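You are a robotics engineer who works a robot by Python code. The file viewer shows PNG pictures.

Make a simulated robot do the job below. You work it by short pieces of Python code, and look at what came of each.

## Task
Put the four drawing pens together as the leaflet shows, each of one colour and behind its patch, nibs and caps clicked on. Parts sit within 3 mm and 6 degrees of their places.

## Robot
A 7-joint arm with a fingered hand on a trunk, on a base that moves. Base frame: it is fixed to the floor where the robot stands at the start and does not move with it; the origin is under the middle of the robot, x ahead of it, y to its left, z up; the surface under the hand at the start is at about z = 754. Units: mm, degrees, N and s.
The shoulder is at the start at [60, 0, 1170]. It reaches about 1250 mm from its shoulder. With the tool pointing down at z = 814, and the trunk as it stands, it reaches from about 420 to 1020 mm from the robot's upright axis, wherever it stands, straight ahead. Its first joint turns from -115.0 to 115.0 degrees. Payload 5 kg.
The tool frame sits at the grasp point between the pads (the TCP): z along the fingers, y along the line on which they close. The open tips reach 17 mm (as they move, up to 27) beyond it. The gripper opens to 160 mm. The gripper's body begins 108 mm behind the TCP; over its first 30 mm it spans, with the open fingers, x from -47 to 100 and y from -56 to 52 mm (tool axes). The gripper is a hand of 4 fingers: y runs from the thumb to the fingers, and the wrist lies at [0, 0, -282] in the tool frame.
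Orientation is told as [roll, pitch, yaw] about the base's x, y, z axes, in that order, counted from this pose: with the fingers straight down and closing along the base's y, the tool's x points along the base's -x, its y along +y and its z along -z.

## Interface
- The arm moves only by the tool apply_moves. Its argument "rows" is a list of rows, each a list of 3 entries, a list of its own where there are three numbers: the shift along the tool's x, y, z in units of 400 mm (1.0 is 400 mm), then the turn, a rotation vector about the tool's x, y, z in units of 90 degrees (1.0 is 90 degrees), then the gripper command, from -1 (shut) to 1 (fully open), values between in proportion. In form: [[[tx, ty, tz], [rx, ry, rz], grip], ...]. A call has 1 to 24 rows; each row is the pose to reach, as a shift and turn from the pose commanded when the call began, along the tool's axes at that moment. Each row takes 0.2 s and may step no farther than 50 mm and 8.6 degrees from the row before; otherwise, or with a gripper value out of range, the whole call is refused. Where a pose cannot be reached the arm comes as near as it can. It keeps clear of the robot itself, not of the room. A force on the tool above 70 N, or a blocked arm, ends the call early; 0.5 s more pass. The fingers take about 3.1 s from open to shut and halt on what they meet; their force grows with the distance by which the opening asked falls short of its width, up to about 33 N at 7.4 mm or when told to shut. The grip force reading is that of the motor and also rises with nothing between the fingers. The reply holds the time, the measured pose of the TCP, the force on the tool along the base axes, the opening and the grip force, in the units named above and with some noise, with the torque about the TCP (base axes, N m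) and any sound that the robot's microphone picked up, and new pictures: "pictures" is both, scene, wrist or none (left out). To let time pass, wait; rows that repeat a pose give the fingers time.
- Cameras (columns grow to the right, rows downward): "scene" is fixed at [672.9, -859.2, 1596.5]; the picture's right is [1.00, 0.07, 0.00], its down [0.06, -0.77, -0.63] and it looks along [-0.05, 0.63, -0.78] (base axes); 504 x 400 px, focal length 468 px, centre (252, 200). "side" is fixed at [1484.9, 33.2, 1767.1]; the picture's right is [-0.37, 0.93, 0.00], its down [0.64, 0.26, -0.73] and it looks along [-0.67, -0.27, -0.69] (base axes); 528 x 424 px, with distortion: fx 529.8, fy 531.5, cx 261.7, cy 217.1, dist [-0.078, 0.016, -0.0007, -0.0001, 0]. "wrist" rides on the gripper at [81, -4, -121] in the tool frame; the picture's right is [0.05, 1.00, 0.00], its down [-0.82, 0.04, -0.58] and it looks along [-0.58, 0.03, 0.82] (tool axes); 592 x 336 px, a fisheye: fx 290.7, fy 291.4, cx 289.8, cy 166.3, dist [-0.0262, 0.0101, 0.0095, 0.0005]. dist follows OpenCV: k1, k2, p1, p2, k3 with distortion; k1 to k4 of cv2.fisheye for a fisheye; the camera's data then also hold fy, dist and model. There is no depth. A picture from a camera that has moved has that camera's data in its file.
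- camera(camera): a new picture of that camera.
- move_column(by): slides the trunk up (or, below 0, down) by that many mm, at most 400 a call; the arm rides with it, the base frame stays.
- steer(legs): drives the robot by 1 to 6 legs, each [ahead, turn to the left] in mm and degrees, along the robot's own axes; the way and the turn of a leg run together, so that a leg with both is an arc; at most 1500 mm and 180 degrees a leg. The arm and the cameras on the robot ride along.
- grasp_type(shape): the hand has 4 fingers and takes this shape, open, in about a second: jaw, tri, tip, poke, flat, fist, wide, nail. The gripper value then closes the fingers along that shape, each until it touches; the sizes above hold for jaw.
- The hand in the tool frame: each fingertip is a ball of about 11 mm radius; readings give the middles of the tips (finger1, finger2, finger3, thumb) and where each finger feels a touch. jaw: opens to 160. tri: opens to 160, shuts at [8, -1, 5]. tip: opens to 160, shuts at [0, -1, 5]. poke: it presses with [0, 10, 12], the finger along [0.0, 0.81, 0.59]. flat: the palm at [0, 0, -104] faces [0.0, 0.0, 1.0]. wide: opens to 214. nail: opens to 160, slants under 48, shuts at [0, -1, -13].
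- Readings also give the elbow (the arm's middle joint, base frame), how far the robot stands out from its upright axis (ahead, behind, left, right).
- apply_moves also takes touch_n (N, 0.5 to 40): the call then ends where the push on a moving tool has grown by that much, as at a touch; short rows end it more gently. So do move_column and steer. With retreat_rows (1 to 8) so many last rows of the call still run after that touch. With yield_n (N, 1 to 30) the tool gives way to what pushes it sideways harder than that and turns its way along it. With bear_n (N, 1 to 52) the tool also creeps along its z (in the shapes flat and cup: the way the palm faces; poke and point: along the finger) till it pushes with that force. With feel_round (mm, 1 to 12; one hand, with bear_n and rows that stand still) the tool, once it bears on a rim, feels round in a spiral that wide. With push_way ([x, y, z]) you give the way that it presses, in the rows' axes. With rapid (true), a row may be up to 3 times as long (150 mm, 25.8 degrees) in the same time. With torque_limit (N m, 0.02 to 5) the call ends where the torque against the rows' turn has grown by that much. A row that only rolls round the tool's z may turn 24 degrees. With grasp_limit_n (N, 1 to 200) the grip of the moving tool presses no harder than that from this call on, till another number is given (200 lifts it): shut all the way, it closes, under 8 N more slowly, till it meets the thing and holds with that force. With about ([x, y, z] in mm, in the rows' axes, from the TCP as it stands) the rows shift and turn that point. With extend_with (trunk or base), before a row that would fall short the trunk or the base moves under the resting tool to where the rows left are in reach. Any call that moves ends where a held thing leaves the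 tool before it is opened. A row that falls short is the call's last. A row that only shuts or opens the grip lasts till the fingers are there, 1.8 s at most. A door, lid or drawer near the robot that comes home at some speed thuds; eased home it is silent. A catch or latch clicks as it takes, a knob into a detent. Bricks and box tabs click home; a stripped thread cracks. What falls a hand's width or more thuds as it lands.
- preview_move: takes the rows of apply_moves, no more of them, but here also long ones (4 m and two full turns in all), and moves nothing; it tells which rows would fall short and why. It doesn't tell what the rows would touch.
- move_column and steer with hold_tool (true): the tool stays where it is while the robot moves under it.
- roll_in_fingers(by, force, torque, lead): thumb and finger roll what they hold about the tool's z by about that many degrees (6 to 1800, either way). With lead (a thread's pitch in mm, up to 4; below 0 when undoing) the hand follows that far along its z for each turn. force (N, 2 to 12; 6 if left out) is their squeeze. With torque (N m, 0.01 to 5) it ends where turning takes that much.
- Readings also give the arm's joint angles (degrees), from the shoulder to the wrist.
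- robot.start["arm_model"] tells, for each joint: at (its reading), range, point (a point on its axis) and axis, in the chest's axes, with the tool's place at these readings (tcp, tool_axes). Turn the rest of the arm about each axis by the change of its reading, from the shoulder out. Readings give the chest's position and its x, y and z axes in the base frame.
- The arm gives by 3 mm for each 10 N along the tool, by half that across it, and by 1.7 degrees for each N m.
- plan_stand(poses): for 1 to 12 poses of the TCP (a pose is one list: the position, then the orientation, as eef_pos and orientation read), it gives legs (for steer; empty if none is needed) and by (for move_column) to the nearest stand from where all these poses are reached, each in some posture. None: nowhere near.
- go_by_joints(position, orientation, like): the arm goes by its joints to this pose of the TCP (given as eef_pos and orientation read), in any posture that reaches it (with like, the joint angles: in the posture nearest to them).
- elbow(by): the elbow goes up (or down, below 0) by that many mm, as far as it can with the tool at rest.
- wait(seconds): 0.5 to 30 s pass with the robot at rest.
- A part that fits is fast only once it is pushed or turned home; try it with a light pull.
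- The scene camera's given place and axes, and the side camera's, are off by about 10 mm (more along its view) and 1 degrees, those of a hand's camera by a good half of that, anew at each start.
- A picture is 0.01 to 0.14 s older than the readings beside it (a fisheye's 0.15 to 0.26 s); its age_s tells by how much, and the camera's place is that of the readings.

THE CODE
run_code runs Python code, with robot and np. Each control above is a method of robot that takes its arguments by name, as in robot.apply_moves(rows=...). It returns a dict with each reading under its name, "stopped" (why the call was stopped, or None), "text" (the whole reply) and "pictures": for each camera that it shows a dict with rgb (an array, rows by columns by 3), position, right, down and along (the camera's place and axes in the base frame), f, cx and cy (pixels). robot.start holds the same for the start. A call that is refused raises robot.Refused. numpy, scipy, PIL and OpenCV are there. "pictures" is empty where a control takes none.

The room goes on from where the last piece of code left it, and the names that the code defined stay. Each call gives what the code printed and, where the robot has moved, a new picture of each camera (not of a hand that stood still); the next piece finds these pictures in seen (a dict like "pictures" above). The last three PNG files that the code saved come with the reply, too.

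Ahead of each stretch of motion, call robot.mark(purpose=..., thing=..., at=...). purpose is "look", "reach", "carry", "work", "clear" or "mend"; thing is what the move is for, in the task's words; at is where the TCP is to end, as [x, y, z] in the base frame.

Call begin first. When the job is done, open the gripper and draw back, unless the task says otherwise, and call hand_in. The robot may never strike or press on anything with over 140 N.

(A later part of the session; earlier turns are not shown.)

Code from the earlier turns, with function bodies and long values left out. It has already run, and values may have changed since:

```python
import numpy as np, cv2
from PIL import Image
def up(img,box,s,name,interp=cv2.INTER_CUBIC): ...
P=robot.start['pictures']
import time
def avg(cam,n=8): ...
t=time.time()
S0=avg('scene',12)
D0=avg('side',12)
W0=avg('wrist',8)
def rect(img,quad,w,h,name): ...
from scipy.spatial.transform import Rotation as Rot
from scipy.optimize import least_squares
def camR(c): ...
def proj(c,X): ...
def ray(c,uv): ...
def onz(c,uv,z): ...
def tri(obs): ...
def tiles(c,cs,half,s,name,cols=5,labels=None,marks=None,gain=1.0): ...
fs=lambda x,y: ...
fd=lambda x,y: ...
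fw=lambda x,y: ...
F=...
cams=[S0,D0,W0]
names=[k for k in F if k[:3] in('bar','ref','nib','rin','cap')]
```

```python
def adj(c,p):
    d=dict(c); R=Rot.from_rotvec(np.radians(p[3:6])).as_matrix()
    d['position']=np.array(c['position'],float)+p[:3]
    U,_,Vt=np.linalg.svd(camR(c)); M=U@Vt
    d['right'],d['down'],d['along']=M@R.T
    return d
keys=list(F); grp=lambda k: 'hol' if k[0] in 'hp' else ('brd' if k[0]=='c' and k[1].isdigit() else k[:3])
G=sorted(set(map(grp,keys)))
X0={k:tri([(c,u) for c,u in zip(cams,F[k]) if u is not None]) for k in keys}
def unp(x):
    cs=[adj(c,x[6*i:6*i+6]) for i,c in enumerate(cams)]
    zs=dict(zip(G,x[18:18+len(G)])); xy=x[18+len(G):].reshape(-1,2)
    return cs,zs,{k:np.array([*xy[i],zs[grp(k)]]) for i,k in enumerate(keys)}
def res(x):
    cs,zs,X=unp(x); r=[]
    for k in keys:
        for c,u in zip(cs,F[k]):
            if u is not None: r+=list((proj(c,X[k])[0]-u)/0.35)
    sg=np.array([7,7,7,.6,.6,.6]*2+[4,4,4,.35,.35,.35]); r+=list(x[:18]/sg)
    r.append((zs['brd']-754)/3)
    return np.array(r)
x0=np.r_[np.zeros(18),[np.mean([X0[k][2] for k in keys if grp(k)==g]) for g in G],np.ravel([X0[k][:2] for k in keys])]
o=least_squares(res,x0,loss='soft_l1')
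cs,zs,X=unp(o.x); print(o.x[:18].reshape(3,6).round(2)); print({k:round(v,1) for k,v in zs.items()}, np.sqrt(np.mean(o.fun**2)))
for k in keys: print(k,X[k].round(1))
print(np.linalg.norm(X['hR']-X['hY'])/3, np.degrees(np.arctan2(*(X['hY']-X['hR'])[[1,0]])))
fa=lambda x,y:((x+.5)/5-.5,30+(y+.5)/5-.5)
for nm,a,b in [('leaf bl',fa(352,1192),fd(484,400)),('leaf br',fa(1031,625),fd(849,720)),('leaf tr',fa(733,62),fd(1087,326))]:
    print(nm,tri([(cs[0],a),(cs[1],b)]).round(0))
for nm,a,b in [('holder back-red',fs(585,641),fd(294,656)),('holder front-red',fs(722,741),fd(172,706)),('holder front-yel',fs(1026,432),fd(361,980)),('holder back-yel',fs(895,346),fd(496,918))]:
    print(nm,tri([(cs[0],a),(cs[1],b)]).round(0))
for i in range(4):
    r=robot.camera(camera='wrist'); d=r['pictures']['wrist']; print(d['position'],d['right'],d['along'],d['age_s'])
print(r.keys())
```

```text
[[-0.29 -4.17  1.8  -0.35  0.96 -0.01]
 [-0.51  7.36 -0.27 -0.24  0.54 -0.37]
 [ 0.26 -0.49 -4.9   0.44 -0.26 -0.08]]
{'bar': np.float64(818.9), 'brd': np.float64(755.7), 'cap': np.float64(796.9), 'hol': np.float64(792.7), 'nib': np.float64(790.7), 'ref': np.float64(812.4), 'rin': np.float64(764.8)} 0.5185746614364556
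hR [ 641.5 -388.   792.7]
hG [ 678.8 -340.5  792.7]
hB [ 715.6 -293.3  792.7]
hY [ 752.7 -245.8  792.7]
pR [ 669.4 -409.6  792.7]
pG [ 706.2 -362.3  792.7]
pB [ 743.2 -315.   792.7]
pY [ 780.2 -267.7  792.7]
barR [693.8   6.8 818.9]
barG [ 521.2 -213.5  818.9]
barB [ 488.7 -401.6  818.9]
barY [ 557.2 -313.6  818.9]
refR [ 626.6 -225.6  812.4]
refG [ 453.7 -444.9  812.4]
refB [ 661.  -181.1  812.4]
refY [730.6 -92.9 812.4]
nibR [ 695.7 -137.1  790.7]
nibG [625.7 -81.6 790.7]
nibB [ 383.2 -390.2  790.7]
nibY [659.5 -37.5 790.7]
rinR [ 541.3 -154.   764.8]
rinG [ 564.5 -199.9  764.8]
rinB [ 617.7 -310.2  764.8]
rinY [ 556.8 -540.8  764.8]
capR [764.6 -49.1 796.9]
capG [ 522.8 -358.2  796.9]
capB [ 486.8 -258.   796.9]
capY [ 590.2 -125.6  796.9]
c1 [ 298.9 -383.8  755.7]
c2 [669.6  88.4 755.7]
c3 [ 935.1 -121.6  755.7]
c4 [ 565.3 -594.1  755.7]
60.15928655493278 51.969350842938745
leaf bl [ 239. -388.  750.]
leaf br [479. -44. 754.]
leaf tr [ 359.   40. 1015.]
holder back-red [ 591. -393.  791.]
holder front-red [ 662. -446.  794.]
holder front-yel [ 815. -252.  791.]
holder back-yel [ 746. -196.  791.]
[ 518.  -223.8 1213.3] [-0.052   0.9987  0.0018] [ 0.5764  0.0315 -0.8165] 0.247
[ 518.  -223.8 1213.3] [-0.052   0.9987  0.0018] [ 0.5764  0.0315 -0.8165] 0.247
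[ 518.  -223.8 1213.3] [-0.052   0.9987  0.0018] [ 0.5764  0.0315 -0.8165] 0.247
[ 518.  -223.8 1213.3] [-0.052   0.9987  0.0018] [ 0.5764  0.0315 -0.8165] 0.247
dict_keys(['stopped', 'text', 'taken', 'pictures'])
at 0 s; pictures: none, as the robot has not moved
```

```python
from scipy.spatial.transform import Slerp
R0=np.diag([-1.,1,-1])
def Rof(o): return Rot.from_euler('xyz',o,degrees=True).as_matrix()@R0
def Ryaw(y): return Rof([0,0,y])
def Oof(R): return Rot.from_matrix(R@R0).as_euler('xyz',degrees=True)
class St: pass
st=St(); st.r=robot.start; st.p=np.array(robot.start['eef_pos'],float); st.R=Ryaw(0); st.g=1.0
LOG=[]; VIEWS=[]
def gof(mm): return float(np.clip(mm/80.-1,-1,1))
def show(r,keys=('time','eef_pos','orientation','force','wrist_torque','opening','finger_force')):
    skip=('elbow','trunk','robot x','stands','chest','shape','joint')
    print(' | '.join(l for l in r['text'].split('\n') if l and not l.startswith(skip)))
def rows_for(poses):
    rows=[]
    for p,R,g in poses:
        t=st.R.T@(np.asarray(p,float)-st.p)/400.; w=Rot.from_matrix(st.R.T@R).as_rotvec(degrees=True)/90.
        rows.append([[float(a) for a in t],[float(a) for a in w],float(g)])
    return rows
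def send(poses,quiet=False,**kw):
    r=robot.apply_moves(rows=rows_for(poses),**kw)
    st.r=r; LOG.append((poses,kw,{k:v for k,v in r.items() if k!='pictures'}))
    st.g=poses[-1][2]
    if r['stopped'] or 'bear_n' in kw or 'yield_n' in kw:
        st.p=np.array(r['eef_pos'],float); st.R=poses[-1][1]
    else:
        st.p=np.array(poses[-1][0],float); st.R=poses[-1][1]
    if not quiet: show(r); print('   stopped:',r['stopped'],' meas-cmd',(np.array(r['eef_pos'])-poses[-1][0]).round(1))
    return r
def line(p,R=None,g=None,n=None,vmax=40,ease=True):
    p=np.asarray(p,float); R=st.R if R is None else R; g=st.g if g is None else g
    L=np.linalg.norm(p-st.p); w=Rot.from_matrix(st.R.T@R).as_rotvec(); A=np.degrees(np.linalg.norm(w))
    if n is None: n=int(max(1,np.ceil(max(L/vmax,A/8.2))))+(1 if ease and (L>20 or A>8) else 0)
    v=np.ones(n)
    if ease and n>2: v[0]=v[-1]=0.5
    s=np.cumsum(v)/v.sum()
    return [(st.p+(p-st.p)*a, st.R@Rot.from_rotvec(w*a).as_matrix(), st.g+(g-st.g)*a) for a in s]
def view(n=3,tag=''):
    d=avg('wrist',n); d['tag']=tag; d['eef']=np.array(st.r['eef_pos'],float); d['ori']=np.array(st.r['orientation'],float); d['cmd']=(st.p.copy(),st.R.copy()); d['tips']=st.r.get('fingertips')
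    VIEWS.append(d); Rt=Rof(d['ori']); print('view',len(VIEWS)-1,tag,'cam in tool',(Rt.T@(d['position']-d['eef'])).round(1))
    return d
W0['tag']='start'; W0['eef']=np.array(robot.start['eef_pos']); W0['ori']=np.array(robot.start['orientation']); W0['cmd']=(st.p.copy(),st.R.copy()); VIEWS.append(W0)
YAW=-128.0
print(robot.preview_move(rows=rows_for([([557,-314,880],Ryaw(YAW),0),([557,-314,806],Ryaw(YAW),0),([753,-246,810],Ryaw(YAW),0),([383,-390,775],Ryaw(YAW),0),([694,7,806],Ryaw(YAW),0),([557,-541,770],Ryaw(YAW),0)]))['text'])
robot.mark(purpose='reach',thing='yellow barrel',at=[557,-314,808])
r=robot.grasp_type(shape='tip'); st.r=r; print(r['text'])
r=send(line([578,-267,985],Ryaw(-64),gof(100)))
print(r['joint angles'])
v=view(4,'way1')
```

```text
every row is in reach
fingertips at the last pose, as now bent (base frame): [[646.0, -572.0, 762.0], [628.0, -596.0, 762.0], [609.0, -620.0, 762.0], [484.0, -484.0, 765.0]]
time: 0.9
eef_pos: [599.2, -220.9, 1093.9]
orientation: [0.1, 0.0, -0.1]
force: [0.1, 0.1, -0.2]
wrist_torque: [0.02, 0.0, 0.01]
opening: 160.1
finger_force: 0.0
shape: tip
fingertips: [[29.6, 123.1, -14.5], [-0.3, 89.8, 7.1], [-29.9, 123.2, -14.2], [0.5, -93.8, 3.5]]
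joint angles: [43.8, 19.8, 25.9, 110.7, -10.8, 51.8, -102.6]
elbow: [220.6, -129.9, 1627.8]
trunk travel left (down, up): [-525.0, 465.0]
robot x, y, heading: [0.1, 1.3, -0.1]
stands out: [660.0, 310.0, 350.0, 350.0]
chest position: [0.4, -0.5, 1169.9]
chest axes: [[1.0, 0.0, -0.0001], [0.0, 1.0, 0.0], [0.0001, 0.0, 1.0]]
time: 3.2 | eef_pos: [577.9, -266.8, 984.6] | orientation: [0.1, 0.4, -64.0] | force: [0.3, -0.8, 0.3] | wrist_torque: [0.01, 0.03, -0.01] | opening: 103.2 | finger_force: 0.1 | fingertips: [[29.6, 122.4, -12.4], [-0.3, 60.7, 6.1], [-30.2, 123.8, -13.4], [-0.1, -65.2, 4.4]]
   stopped: None  meas-cmd [-0.1  0.2 -0.4]
[34.5, 26.7, 8.7, 114.6, -5.9, 39.3, -48.1]
view 1 way1 cam in tool [  81.4   -4.6 -119.4]
at 3 s; pictures: scene, wrist, side
```

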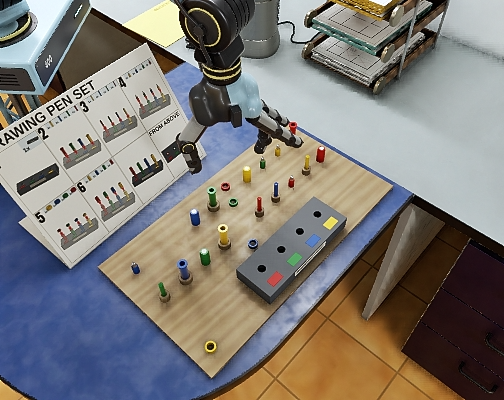

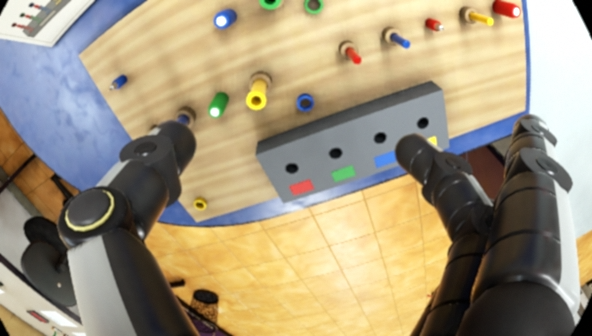

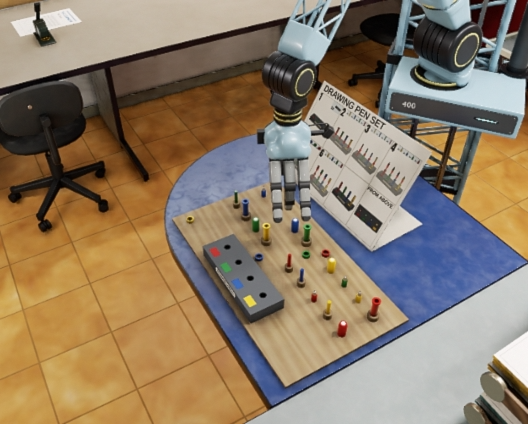

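```python
S1=avg('scene',3); D1=avg('side',3)
r=send(line([557,-313.5,868],Ryaw(YAW),gof(42)))
print(r['joint angles'])
v=view(4,'pre barY')
S2=avg('scene',3); D2=avg('side',3)
up(v['rgb'],(0,0,592,336),2.5,'a.png')
up(S2['rgb'],(130,60,350,280),5,'b.png')
up(D2['rgb'],(170,60,370,280),5,'c.png')
```

```text
time: 5.8 | eef_pos: [555.6, -314.1, 867.7] | orientation: [0.0, -0.1, -128.1] | force: [-0.1, -0.2, 0.3] | wrist_torque: [-0.02, -0.04, -0.01] | opening: 39.1 | finger_force: 0.1 | fingertips: [[30.0, 121.3, -10.5], [-0.6, 27.9, 6.0], [-30.2, 123.3, -13.8], [0.2, -31.8, 2.9]]
   stopped: None  meas-cmd [-1.4 -0.6 -0.3]
[26.3, 37.7, -7.3, 115.4, 9.5, 27.5, -2.5]
view 2 pre barY cam in tool [  80.7   -3.7 -119.6]
at 6 s; pictures: scene, wrist, side, a.png, b.png, c.png
```

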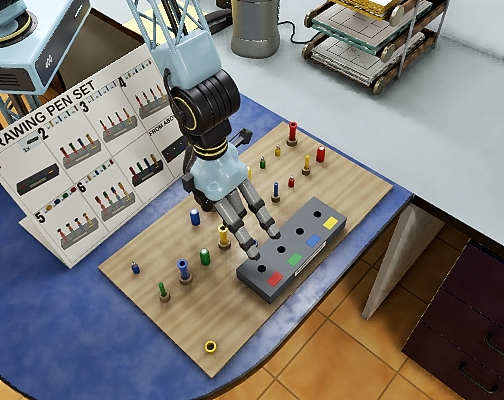

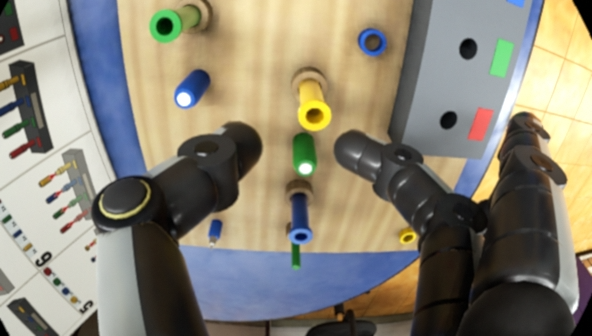

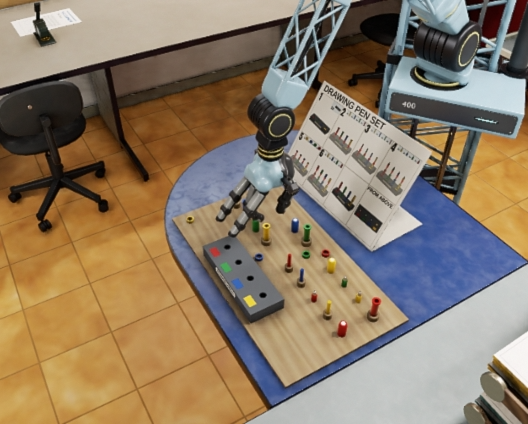

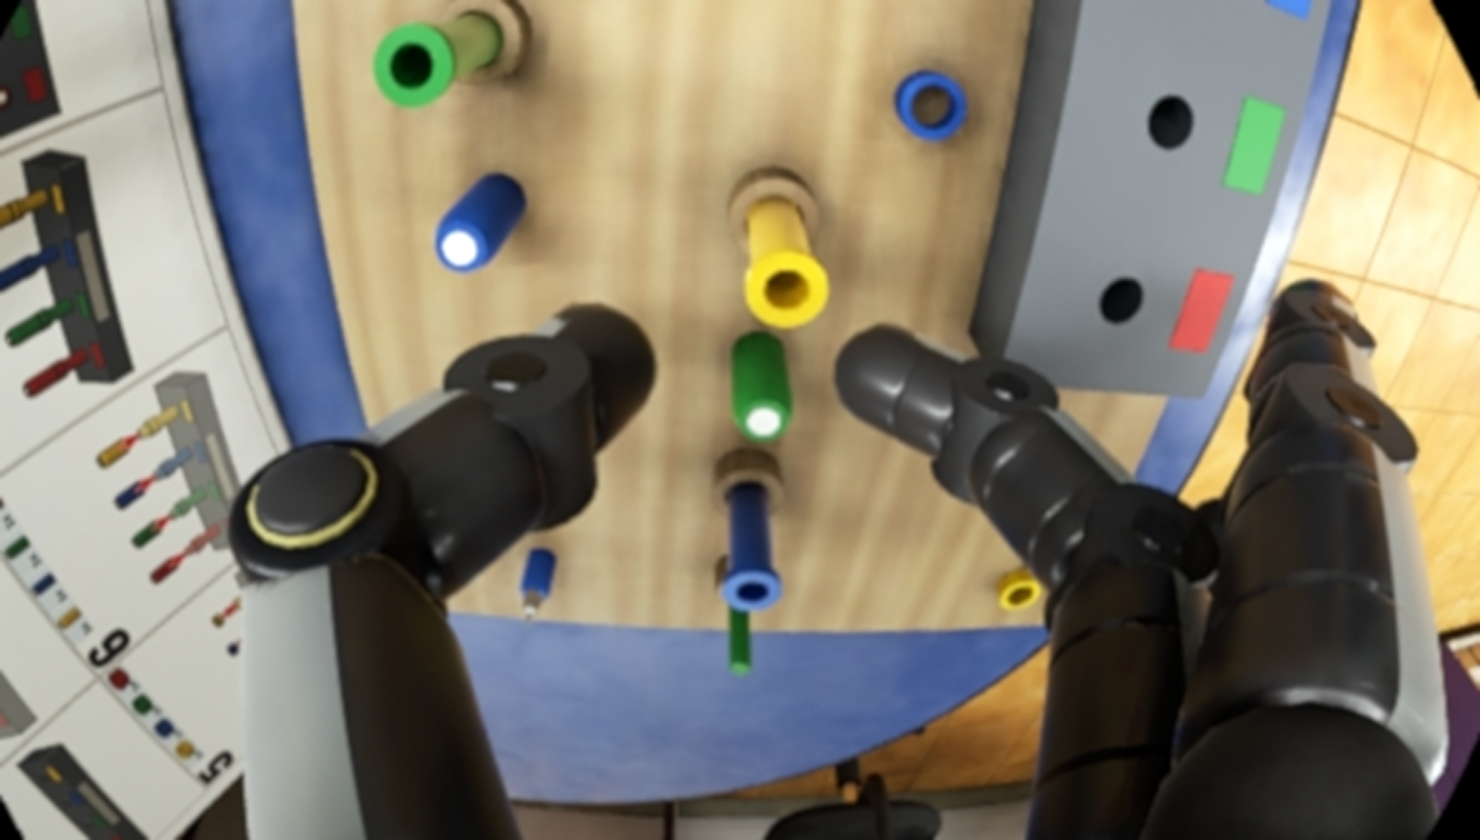

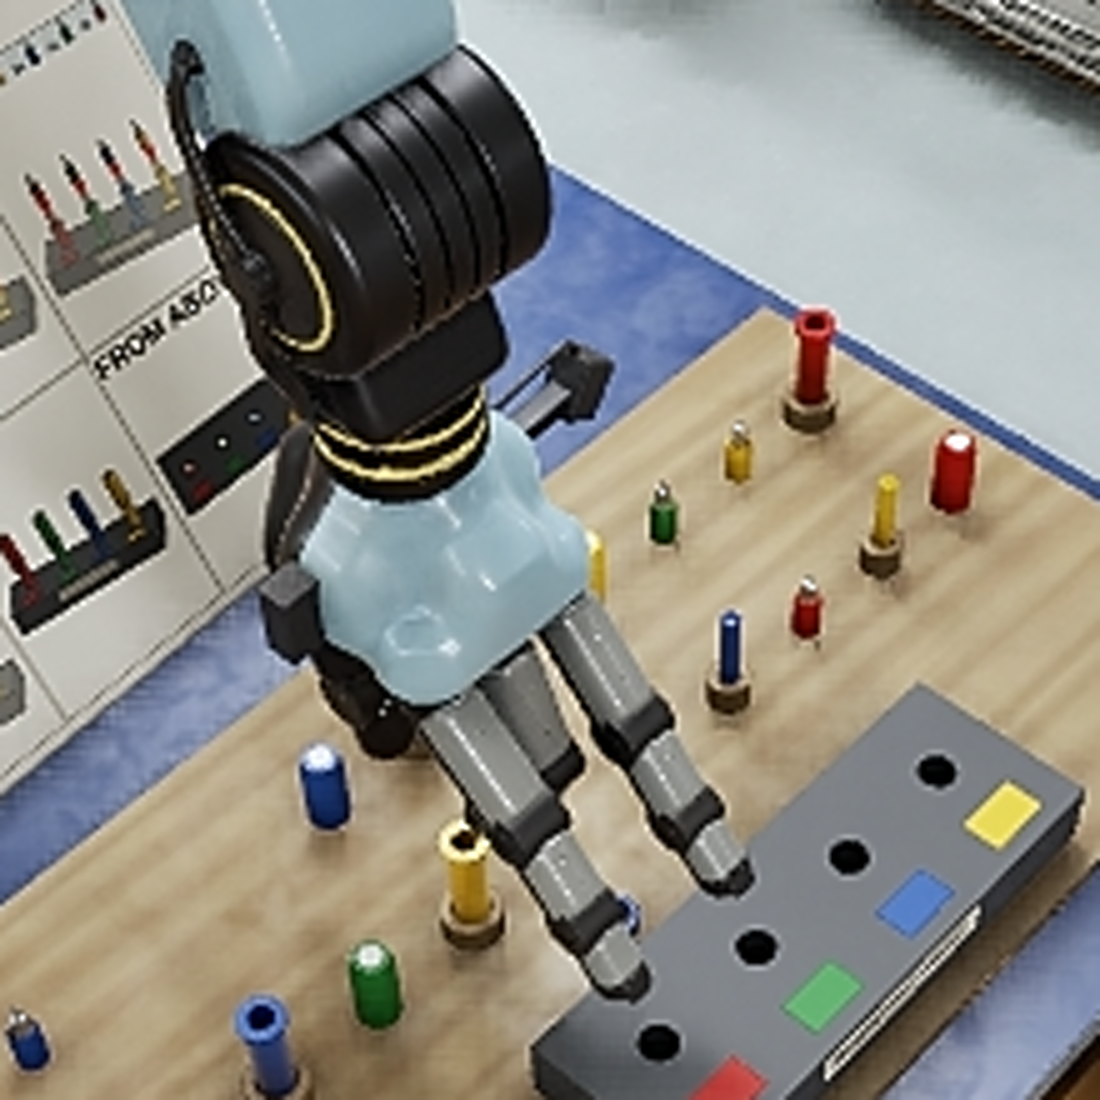

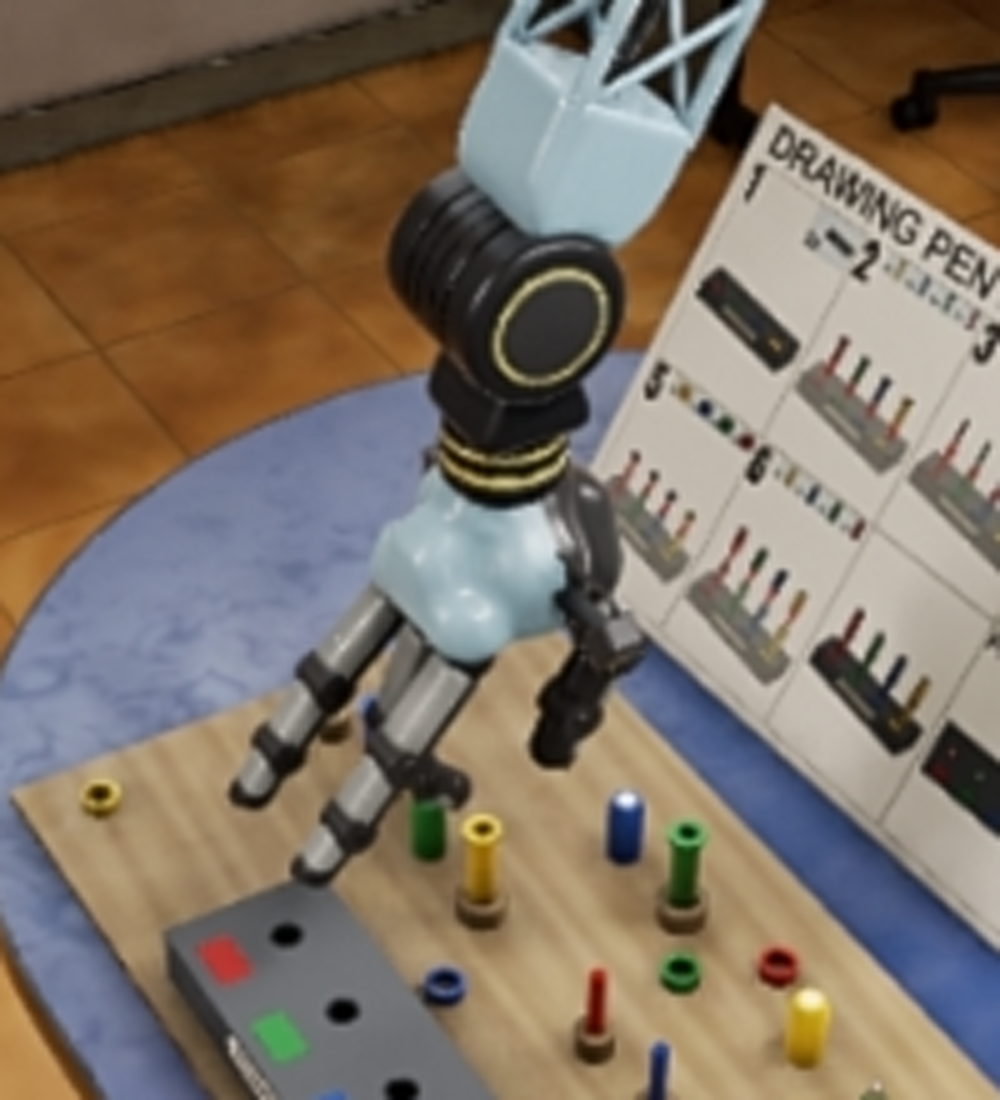

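```python
from scipy.ndimage import map_coordinates, gaussian_filter, gaussian_filter1d
def samp(img,uv):
    sh=uv.shape[:-1]; q=uv.reshape(-1,2)
    return np.stack([map_coordinates(img[...,k],[q[:,1],q[:,0]],order=3,mode='nearest',prefilter=False) for k in range(3)],-1).reshape(*sh,3)
def imgf(c): return c['f32'] if 'f32' in c else c['rgb'].astype(np.float32)
def edges(c,P3,N3,w=2.5,mode=None):
    # P3 points on a contour, N3 a 3D step outward; returns edge pixels and strength
    uv=proj(c,P3); T=np.gradient(uv,axis=0); n=np.stack([T[:,1],-T[:,0]],1); n/=np.linalg.norm(n,axis=1)[:,None]+1e-9
    o=proj(c,P3+N3*0.2)-uv; n*=np.sign((n*o).sum(1))[:,None]
    s=np.arange(-w-.5,w+.51,0.125); I=samp(imgf(c),uv[:,None,:]+s[None,:,None]*n[:,None,:])
    dI=np.gradient(I,s,axis=1)
    if mode is None: g=np.linalg.norm(dI,axis=2)
    else: g=dI@np.asarray(mode,float)
    g=gaussian_filter1d(g,2,axis=1); g2=g[:,4:-4]; i=g2.argmax(1)+4; a=np.arange(len(i))
    den=g[a,i-1]-2*g[a,i]+g[a,i+1]; off=np.where(den<-1e-9,0.5*(g[a,i-1]-g[a,i+1])/np.minimum(den,-1e-9),0)
    ok=(i>4)&(i<len(s)-5)&(uv[:,0]>2)&(uv[:,0]<c['rgb'].shape[1]-3)&(uv[:,1]>2)&(uv[:,1]<c['rgb'].shape[0]-3)
    return uv+(s[i]+np.clip(off,-1,1)*0.125)[:,None]*n, g[a,i]*ok
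def fitcirc(c,X,r,mode=None,ws=(3,2,1.2),arc=(0,360),fixr=False):
    X=np.array(X,float); a=np.radians(np.linspace(arc[0],arc[1],48,endpoint=False)); U=np.stack([np.cos(a),np.sin(a),0*a],1); r0=r
    mmpx=np.linalg.norm(X-c['position'])/c['f']
    for w in ws:
        e,g=edges(c,X+r*U,U,w,mode); ok=g>max(2,0.15*np.median(g))
        if ok.sum()<10: return None
        Q=onz(c,e[ok],X[2])[:,:2]
        o=least_squares(lambda p:np.r_[(np.linalg.norm(Q-p[:2],axis=1)-p[2])/mmpx,(p[2]-r0)*(30 if fixr else 0.1)],[X[0],X[1],r],loss='cauchy',f_scale=0.3)
        X[:2]=o.x[:2]; r=o.x[2]
    return dict(X=X,r=r,uv=proj(c,X)[0],e=e[ok],rms=np.median(np.abs(o.fun[:-1])),n=ok.sum())
def tiles2(items,half,s,name,cols=6):
    T=[]
    for c,(u,v),lab,marks in items:
        tiles(c,[(u,v)],half,s,'/tmp/t.png',1,[lab],marks); T.append(np.array(Image.open('/tmp/t.png')))
    while len(T)%cols: T.append(np.zeros_like(T[0]))
    Image.fromarray(np.vstack([np.hstack(T[i:i+cols]) for i in range(0,len(T),cols)])).save(name)
# rough correction of the wrist camera from hand-read points
def adjc(c,p):  # correction in the camera's own frame
    d=dict(c); U,_,Vt=np.linalg.svd(camR(c)); M=U@Vt
    d['position']=np.array(c['position'],float)+M.T@p[:3]
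    d['right'],d['down'],d['along']=Rot.from_rotvec(np.radians(p[3:6])).as_matrix().T@M
    return d
f2=lambda x,y:((x+.5)/2.5-.5,(y+.5)/2.5-.5)
OB={0:{k:F[k][2] for k in F if F[k][2] is not None and k[:3] not in('ref','nib') and k[0]!='c' or k in('capR','capY')},
 1:{'hR':(291.5,168),'hG':(335,153),'hB':(380,137.5),'hY':(422.5,122.5),'pR':(301,188),'pG':(343,173.5),'barY':(256,100.5),'rinB':(305,103),'capG':(215,111.5),'capB':(220.5,20.5),'rinY':(200,204)},
 2:{'hR':f2(1121,300),'hG':f2(1170,122),'pR':f2(1202,311),'pG':f2(1254,145),'barY':f2(787,289),'barG':f2(411,65),'barB':f2(752,590),'rinB':f2(932,105),'capG':f2(763,421),'capB':f2(459,247),'rinY':f2(1019,593)}}
FX={'S':{k:F[k][0] for k in F},'D':{k:F[k][1] for k in F}}
def BA(OB,FX,wpx=0.35,fpx=0.35,verbose=True):
    global HE,CS,CD,X,zs,VC
    vs=sorted(OB); nv=len(vs); ks=sorted(set(k for o in list(OB.values())+list(FX.values()) for k in o)); G=sorted(set(map(grp,ks))); gi=np.array([G.index(grp(k)) for k in ks])
    ob=[(np.array([ks.index(k) for k in o]),np.array([o[k] for k in o],float)) for o in [FX['S'],FX['D']]+[OB[v] for v in vs]]
    n0=18+6*nv
    def un(x):
        cs=[adj(S0,x[0:6]),adj(D0,x[6:12])]+[adjc(adj(VIEWS[v],x[18+6*i:24+6*i]),x[12:18]) for i,v in enumerate(vs)]
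        z=x[n0:n0+len(G)]; return cs,np.c_[x[n0+len(G):].reshape(-1,2),z[gi]]
    sg=np.array([7,7,7,.6,.6,.6]*2+[4,4,4,.4,.4,.4]+[.4,.4,.4,.08,.08,.08]*nv)
    def res(x):
        cs,P=un(x)
        return np.concatenate([((proj(c,P[i])-u)/(fpx if j<2 else wpx)).ravel() for j,(c,(i,u)) in enumerate(zip(cs,ob))]+[x[:n0]/sg])
    x0=np.r_[np.zeros(n0),[np.mean([X[k][2] for k in ks if grp(k)==g]) for g in G],np.ravel([X[k][:2] for k in ks])]
    o=least_squares(res,x0,loss='soft_l1',f_scale=1.5); cs,P=un(o.x); HE=o.x[12:18].copy(); CS,CD=o.x[:6].copy(),o.x[6:12].copy()
    VC={v:cs[2+i] for i,v in enumerate(vs)}
    for k,p in zip(ks,P): X[k]=p
    zs=dict(zip(G,o.x[n0:n0+len(G)]))
    if verbose:
        sd=np.sqrt(np.diag(np.linalg.pinv(o.jac.T@o.jac)))
        print('HE',HE.round(2),'sd',sd[12:18].round(2),'S',CS.round(2),'D',CD.round(2)); print({k:round(float(v),1) for k,v in zs.items()},'sd z',sd[n0].round(2))
        print('view corr',o.x[18:n0].reshape(-1,6).round(2)[-6:]); print('rms px',[float(np.sqrt(np.mean((proj(c,P[i])-u)**2)).round(2)) for c,(i,u) in zip(cs,ob)])
BA(OB,FX,0.5,0.4)
RAD={'h':8.3,'bar':5.0,'rin':7.0,'cap':5.8}
items=[]
for v in OB:
    for k in OB[v]:
        t='h' if k[0]=='h' else k[:3]
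        if t not in RAD: continue
        g=onz(VC[v],OB[v][k],X[k][2])[0]
        f=fitcirc(VC[v],g,RAD[t],mode=(-1,-1,-1) if t=='cap' else (1,1,1),ws=(1.8,1.2,1.0))
        if f is None: continue
        print(v,k,(f['X']-X[k]).round(2),round(f['r'],2),round(f['rms'],2),f['n'])
        if v>0: items.append((VC[v],f['uv'],f'{v}{k}',f['e']))
tiles2(items,20,6,'a.png')
```

```text
HE [-6.48  2.41  4.1  -0.5   0.31  0.1 ] sd [1.   2.45 3.19 0.16 0.21 0.22] S [ 3.96 -4.26  3.9  -0.51  0.85  0.13] D [-3.63 -0.03  0.52 -0.25  0.45 -0.29]
{'bar': 824.7, 'brd': 761.1, 'cap': 802.7, 'hol': 799.3, 'nib': 796.1, 'ref': 818.1, 'rin': 770.9} sd z 4.29
view corr [[-0.15 -0.22 -0.03 -0.04  0.05 -0.06]
 [ 0.64  0.14  0.1   0.01 -0.15  0.12]
 [-0.34  0.09 -0.09  0.    0.04 -0.03]]
rms px [0.16, 0.19, 0.15, 0.23, 0.12]
0 hR [ 0.12 -0.09  0.  ] 7.61 0.06 48
0 hG [0.16 0.03 0.  ] 7.6 0.04 48
0 hB [-0.01 -0.08  0.  ] 7.5 0.04 48
0 hY [ 0.22 -0.1   0.  ] 7.41 0.1 48
0 barR [0.75 0.59 0.  ] 4.59 0.04 48
0 barY [-0.   -0.05  0.  ] 5.02 0.05 48
0 rinR [0.18 1.27 0.  ] 6.93 0.1 38
0 rinG [0.4  0.76 0.  ] 7.09 0.1 48
0 rinB [ 0.61 -0.06  0.  ] 6.58 0.11 31
0 rinY [ 0.2 -2.3  0. ] 5.99 0.03 48
0 capR [0.5  0.06 0.  ] 5.67 0.13 48
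0 capY [-0.01  0.49  0.  ] 8.52 0.12 48
1 hR [-0.31  0.13  0.  ] 7.77 0.07 48
1 hG [-0.26  0.17  0.  ] 7.76 0.08 48
1 hB [-0.19 -0.18  0.  ] 7.7 0.06 48
1 hY [ 0.2  -0.31  0.  ] 7.72 0.04 48
1 barY [-0.21 -0.03  0.  ] 5.03 0.07 48
1 rinB [ 0.33 -0.5   0.  ] 6.83 0.09 48
1 capG [-0.34 -0.07  0.  ] 5.57 0.06 48
1 capB [-0.01 -0.02  0.  ] 5.56 0.05 48
1 rinY [-0.61 -1.8   0.  ] 6.08 0.14 48
2 hR [ 0.06 -0.1   0.  ] 8.0 0.06 48
2 hG [ 0.18 -0.22  0.  ] 8.11 0.04 48
2 barY [-0.21 -0.19  0.  ] 5.32 0.08 48
2 barG [-0.14 -0.16  0.  ] 5.36 0.05 48
2 barB [-0.59 -0.7   0.  ] 5.0 0.08 48
2 rinB [ 0.18 -0.66  0.  ] 7.13 0.07 48
2 capG [-0.27 -0.4   0.  ] 5.26 0.09 48
2 capB [-0.17 -0.25  0.  ] 5.3 0.06 48
2 rinY [-0.25 -1.92  0.  ] 6.29 0.08 48
at 6 s; pictures: t.png, a.png
```

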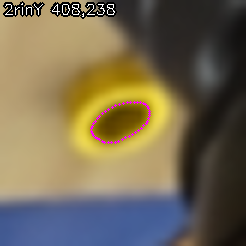

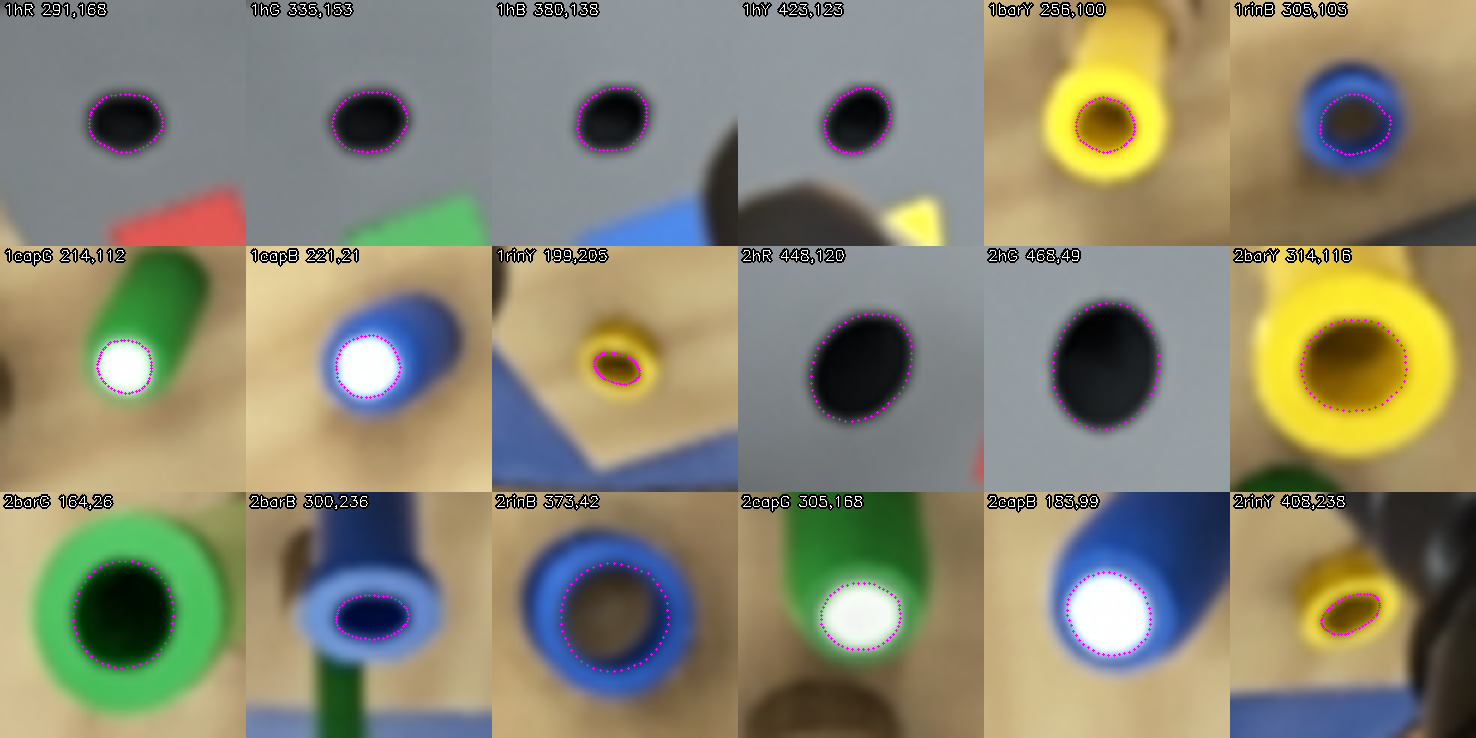

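```python
import os
def tiles2(items,half,s,name,cols=6):
    T=[]
    for c,(u,v),lab,marks in items:
        u=int(round(u)); v=int(round(v)); pad=cv2.copyMakeBorder(c['rgb'],300,300,300,300,cv2.BORDER_CONSTANT)
        t=cv2.resize(pad[v+300-half:v+301+half,u+300-half:u+301+half],None,fx=s,fy=s,interpolation=cv2.INTER_CUBIC).copy()
        for (a,b) in (marks if marks is not None else []):
            x=(a-(u-half)+.5)*s-.5; y=(b-(v-half)+.5)*s-.5
            if 0<=x<t.shape[1] and 0<=y<t.shape[0]: cv2.circle(t,(int(round(x)),int(round(y))),1,(255,0,255),-1)
        for col,th in(((0,0,0),3),((255,255,255),1)): cv2.putText(t,f"{lab} {u},{v}",(3,14),cv2.FONT_HERSHEY_SIMPLEX,0.5,col,th)
        T.append(t)
    cols=min(cols,len(T))
    while len(T)%cols: T.append(np.zeros_like(T[0]))
    Image.fromarray(np.vstack([np.hstack(T[i:i+cols]) for i in range(0,len(T),cols)])).save(name)
def ballpts(c,C,r,n=40):
    d=C-c['position']; L=np.linalg.norm(d); d=d/L; a=np.cross(d,[1,0.3,0.2]); a/=np.linalg.norm(a); b=np.cross(d,a)
    t=np.linspace(0,2*np.pi,n,endpoint=False)
    return proj(c,C-d*r*r/L+r*np.sqrt(1-r*r/L/L)*(np.outer(np.cos(t),a)+np.outer(np.sin(t),b)))
VIEWS[0]['tips']=robot.start['fingertips']
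items=[]
for v in (0,1,2):
    V=VIEWS[v]; Rt=Rof(V['ori']); c=VC[v]
    for j,rr in ((3,13),(1,11),(0,11)):
        C=V['eef']+Rt@np.array(V['tips'][j]); items.append((c,proj(c,C)[0],f'{v} tip{j}',ballpts(c,C,rr)))
tiles2(items,40,5,'a.png',3)
items=[]
for (c,p,v) in ((S0,CS,0),(D0,CD,0),(S1,CS,1),(D1,CD,1),(S2,CS,2),(D2,CD,2)):
    c=adj(c,p); V=VIEWS[v]; Rt=Rof(V['ori']); Cs=[V['eef']+Rt@np.array(t) for t in V['tips']]
    items.append((c,proj(c,np.mean(Cs[1:2]+Cs[3:]+Cs[:1],0))[0],f'{v}',np.vstack([ballpts(c,C,rr,16) for C,rr in zip(Cs,(11,11,11,13))])))
tiles2(items,55,5,'b.png',2)
```

```text
at 6 s; pictures: a.png, b.png
```

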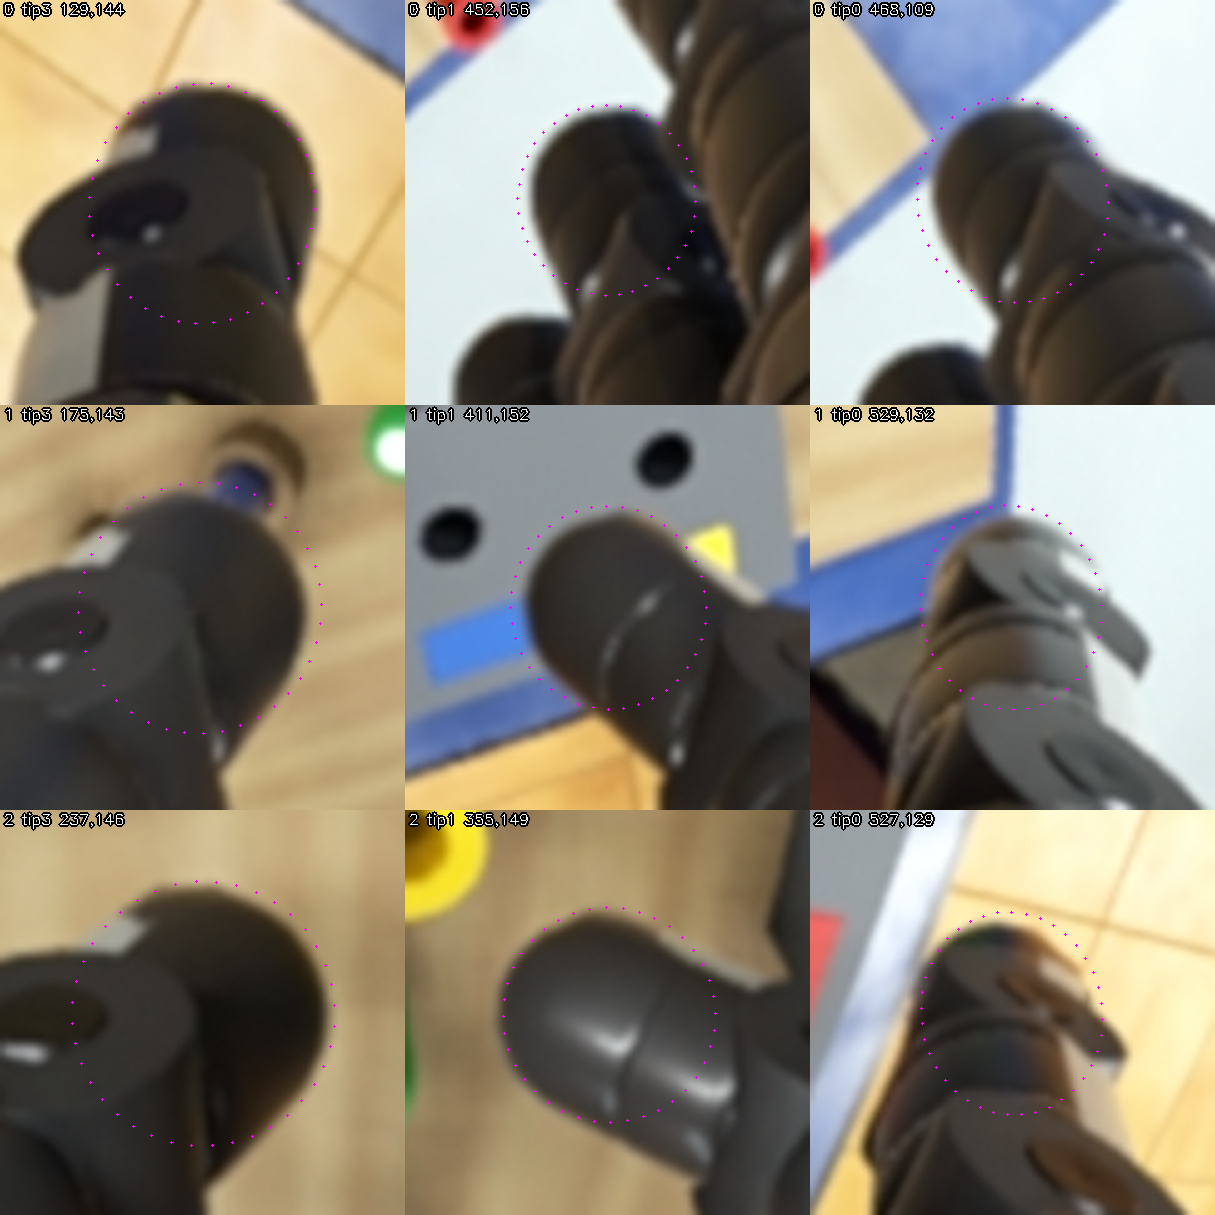

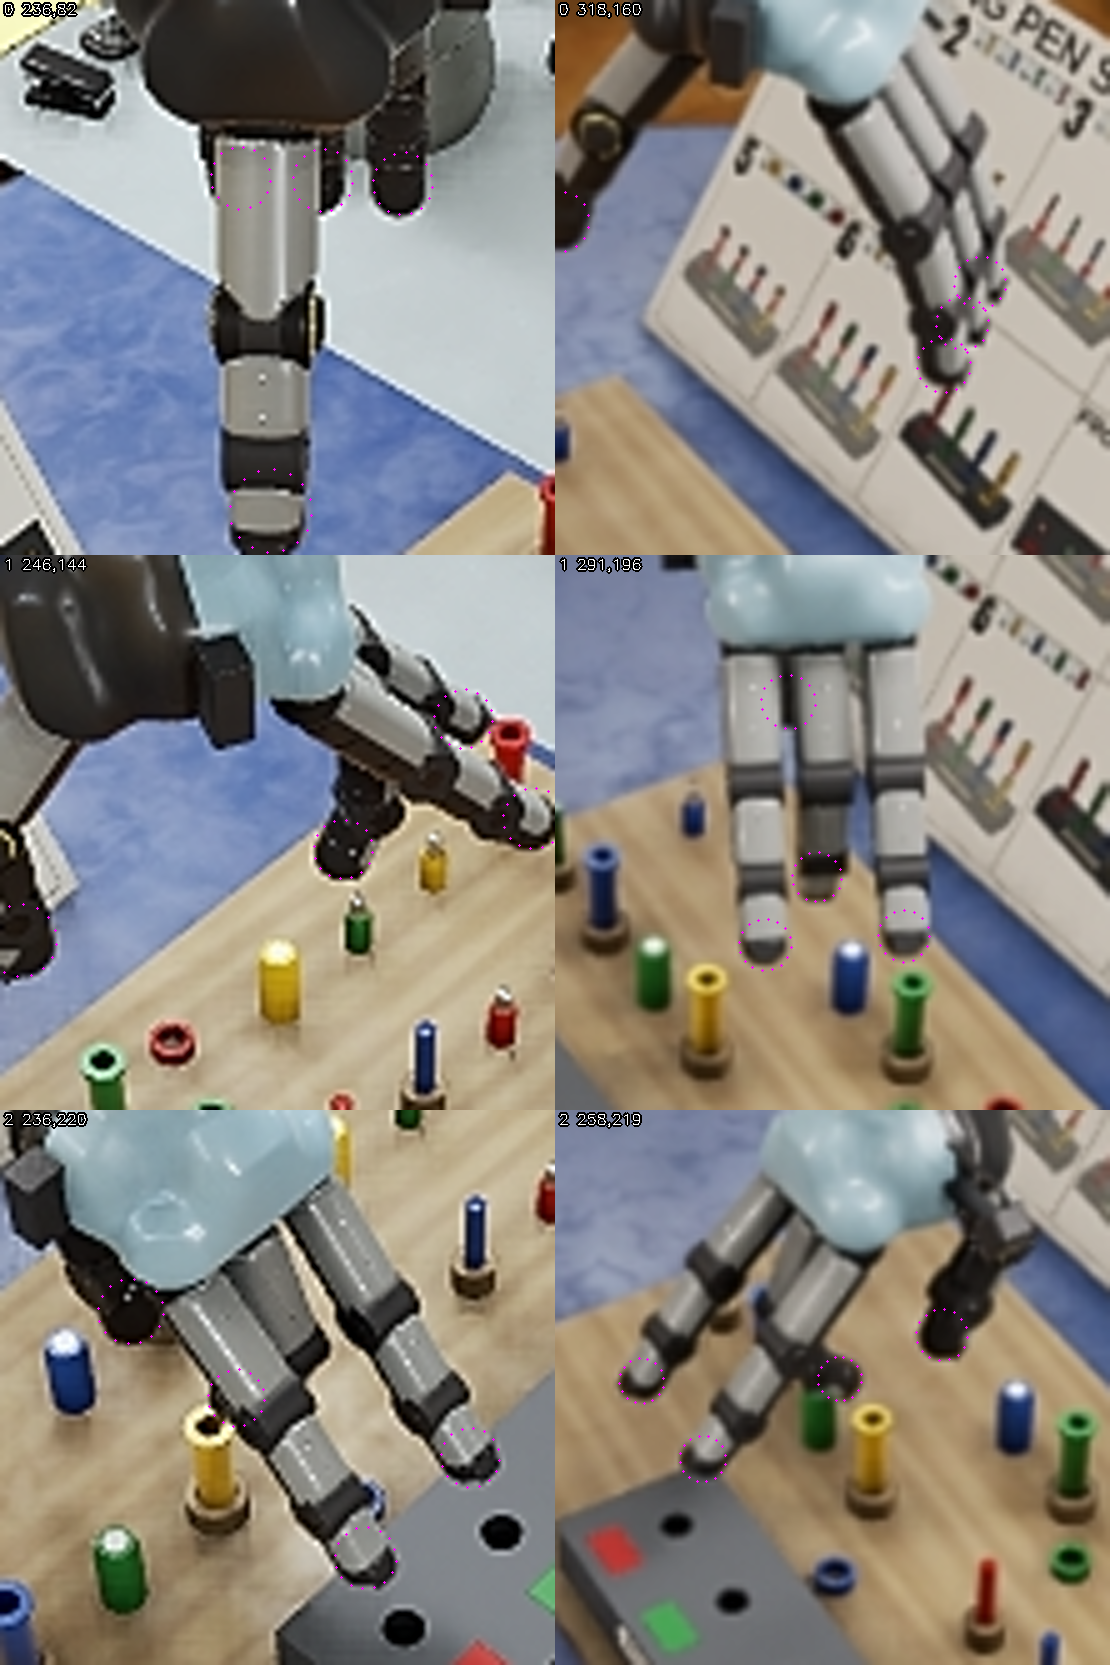

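```python
RAD={'h':8.0,'bar':5.3,'cap':5.3}
def refine(v,ks=None):
    for k in (ks or list(OB[v])):
        t='h' if k[0]=='h' else k[:3]
        if t not in RAD: continue
        f=fitcirc(VC[v],onz(VC[v],OB[v][k],X[k][2])[0],RAD[t],mode=(-1,-1,-1) if t=='cap' else (1,1,1),ws=(1.8,1.2,1.0))
        if f is not None and abs(f['r']-RAD[t])<0.8 and f['rms']<0.15: OB[v][k]=tuple(f['uv'])
for v in OB: refine(v)
def BA(OB,FX,wpx=0.3,fpx=0.35,verbose=True,zb=(760.5,0.5)):
    global HE,CS,CD,X,zs,VC
    vs=sorted(OB); nv=len(vs); ks=sorted(set(k for o in list(OB.values())+list(FX.values()) for k in o)); G=sorted(set(map(grp,ks))); gi=np.array([G.index(grp(k)) for k in ks])
    ob=[(np.array([ks.index(k) for k in o]),np.array([o[k] for k in o],float)) for o in [FX['S'],FX['D']]+[OB[v] for v in vs]]
    n0=18+6*nv
    def un(x):
        cs=[adj(S0,x[0:6]),adj(D0,x[6:12])]+[adjc(adj(VIEWS[v],x[18+6*i:24+6*i]),x[12:18]) for i,v in enumerate(vs)]
        z=x[n0:n0+len(G)]; return cs,np.c_[x[n0+len(G):].reshape(-1,2),z[gi]]
    sg=np.array([7,7,7,.6,.6,.6]*2+[4,4,4,.4,.4,.4]+[.4,.4,.4,.08,.08,.08]*nv)
    def res(x):
        cs,P=un(x)
        return np.concatenate([((proj(c,P[i])-u)/(fpx if j<2 else wpx)).ravel() for j,(c,(i,u)) in enumerate(zip(cs,ob))]+[x[:n0]/sg,[(x[n0+G.index('brd')]-zb[0])/zb[1]]])
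    x0=np.r_[CS,CD,HE,np.zeros(6*nv),[np.mean([X[k][2] for k in ks if grp(k)==g]) for g in G],np.ravel([X[k][:2] for k in ks])]
    o=least_squares(res,x0,loss='soft_l1',f_scale=1.5); cs,P=un(o.x); HE=o.x[12:18].copy(); CS,CD=o.x[:6].copy(),o.x[6:12].copy()
    VC={v:cs[2+i] for i,v in enumerate(vs)}
    for k,p in zip(ks,P): X[k]=p
    zs=dict(zip(G,o.x[n0:n0+len(G)]))
    if verbose:
        sd=np.sqrt(np.diag(np.linalg.pinv(o.jac.T@o.jac)))
        print('HE',HE.round(2),'sd',sd[12:18].round(2),'S',CS.round(2),'D',CD.round(2)); print({k:round(float(v),1) for k,v in zs.items()})
        print('view corr',o.x[18:n0].reshape(-1,6).round(2)[-4:]); print('rms px',[float(np.sqrt(np.mean((proj(c,P[i])-u)**2)).round(2)) for c,(i,u) in zip(cs,ob)])
BA(OB,FX)
print({k:X[k].round(1).tolist() for k in X if k[0]!='p'})
print([round(np.linalg.norm(X[a]-X[b]),2) for a,b in (('hR','hG'),('hG','hB'),('hB','hY'))])
def mount():
    Ms=[];ps=[]
    for V in VIEWS:
        Rt=Rof(V['ori']); U,_,Vt=np.linalg.svd(camR(V)); Ms.append(Rot.from_matrix(Rt.T@(U@Vt).T)); ps.append(Rt.T@(V['position']-V['eef']))
    return Rot.concatenate(Ms).mean().as_matrix(),np.mean(ps,0),np.array(ps)
MR,MP,ps=mount(); print(MR.T.round(4),MP.round(2))
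def toolof(V):   # tool pose that goes with a wrist picture's told pose
    U,_,Vt=np.linalg.svd(camR(V)); Rt=(U@Vt).T@MR.T; return V['position']-Rt@MP,Rt
V=VIEWS[2]; c=adjc(V,HE); pt,Rt=toolof(V)
f=fitcirc(c,X['barY'],5.3,mode=(1,1,1)); print(f['X'],f['r'],pt,Oof(Rt),Rt.T@(f['X']-pt))
# sizes of the yellow barrel
f=fitcirc(c,f['X'],11,arc=(150,320),fixr=False); print('flange',f['X'],f['r'])
```

```text
HE [-6.42  1.56  4.61 -0.58  0.32  0.1 ] sd [0.74 0.96 1.16 0.12 0.18 0.21] S [ 4.03 -4.74  4.2  -0.51  0.85  0.12] D [-2.31  0.38 -0.08 -0.25  0.49 -0.29]
{'bar': 824.4, 'brd': 760.5, 'cap': 802.2, 'hol': 798.5, 'nib': 795.5, 'ref': 817.5, 'rin': 770.3}
view corr [[-0.18 -0.23 -0.06 -0.05  0.05 -0.07]
 [ 0.75  0.13  0.15 -0.   -0.13  0.19]
 [-0.36  0.11 -0.11 -0.01  0.03 -0.04]]
rms px [0.16, 0.2, 0.09, 0.17, 0.08]
{'hR': [646.7, -393.5, 798.5], 'hG': [683.4, -346.6, 798.5], 'hB': [720.2, -299.5, 798.5], 'hY': [757.0, -252.3, 798.5], 'barR': [698.0, -1.3, 824.4], 'barG': [526.9, -221.2, 824.4], 'barB': [494.2, -407.5, 824.4], 'barY': [562.8, -320.0, 824.4], 'refR': [631.2, -232.1, 817.5], 'refG': [459.8, -450.5, 817.5], 'refB': [665.3, -188.2, 817.5], 'refY': [734.4, -100.3, 817.5], 'nibR': [699.5, -144.6, 795.5], 'nibG': [629.1, -89.1, 795.5], 'nibB': [389.6, -396.3, 795.5], 'nibY': [663.5, -45.3, 795.5], 'rinR': [546.7, -161.5, 770.3], 'rinG': [569.7, -207.1, 770.3], 'rinB': [623.1, -316.6, 770.3], 'rinY': [562.7, -545.5, 770.3], 'capR': [768.3, -56.7, 802.2], 'capG': [528.1, -364.2, 802.2], 'capB': [492.1, -264.9, 802.2], 'capY': [595.1, -133.2, 802.2], 'c1': [305.7, -390.2, 760.5], 'c2': [673.3, 79.5, 760.5], 'c3': [937.6, -128.7, 760.5], 'c4': [570.9, -598.2, 760.5]}
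[np.float64(59.57), np.float64(59.77), np.float64(59.84)]
[[ 5.170e-02  9.987e-01  4.000e-04]
 [-8.151e-01  4.240e-02 -5.778e-01]
 [-5.771e-01  2.960e-02  8.162e-01]] [  81.1    -3.78 -119.49]
[ 563.27589617 -320.21322466  824.36231303] 5.307045232076317 [ 555.45218568 -314.23652543  867.72696548] [-1.28987071e-02 -1.58799201e-02 -1.28134531e+02] [ 0.14218811  9.85427517 43.36239737]
flange [ 563.1939676  -320.49201635  824.36231303] 10.127715320450092
at 6 s; pictures: none, as the robot has not moved
```

```python
PY=-1.0; PZ=4.5
def aim(V,P,off=(0,PY)):
    # commanded xy that brings the tool point off over the point P seen in view V
    pt,Rt=toolof(V); d=np.asarray(P)-(pt+Rt@np.array([off[0],off[1],PZ])); return V['cmd'][0][:2]+d[:2]
xy=aim(V,fitcirc(c,X['barY'],5.3,mode=(1,1,1))['X']); zg=824.4-17+PZ
print(xy,zg)
R=Ryaw(YAW)
robot.mark(purpose='reach',thing='yellow barrel',at=[*xy,zg])
mid=st.p[:2]+(xy-st.p[:2])*0.7
r=send([(np.r_[mid,860],R,gof(38)),(np.r_[xy,847],R,gof(35)),(np.r_[xy,830],R,gof(33)),(np.r_[xy,817],R,gof(32)),(np.r_[xy,zg],R,gof(30))])
v=view(3,'at barY')
up(v['rgb'],(170,40,430,260),4,'a.png')
c=adjc(v,HE); pt,Rt=toolof(v); f=fitcirc(c,X['barY'],5.3,mode=(1,1,1)); print(f['X'],f['r'],Rt.T@(f['X']-pt))
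```

```text
[ 565.61184043 -320.09385387] 811.9
time: 7.4 | eef_pos: [566.1, -320.4, 811.2] | orientation: [0.0, -0.1, -128.1] | force: [0.8, 0.1, 0.0] | wrist_torque: [-0.01, 0.04, 0.01] | opening: 29.4 | finger_force: 0.1 | fingertips: [[30.6, 124.8, -14.4], [0.8, 25.1, 5.5], [-29.4, 124.4, -14.5], [0.2, -28.2, 3.3]]
   stopped: None  meas-cmd [ 0.5 -0.3 -0.7]
view 3 at barY cam in tool [  81.    -4.8 -120.5]
[ 562.45680556 -320.51640957  824.36231303] 5.4475986702403665 [ -2.29324233  -1.78715456 -12.13196159]
at 7 s; pictures: scene, wrist, side, a.png
```

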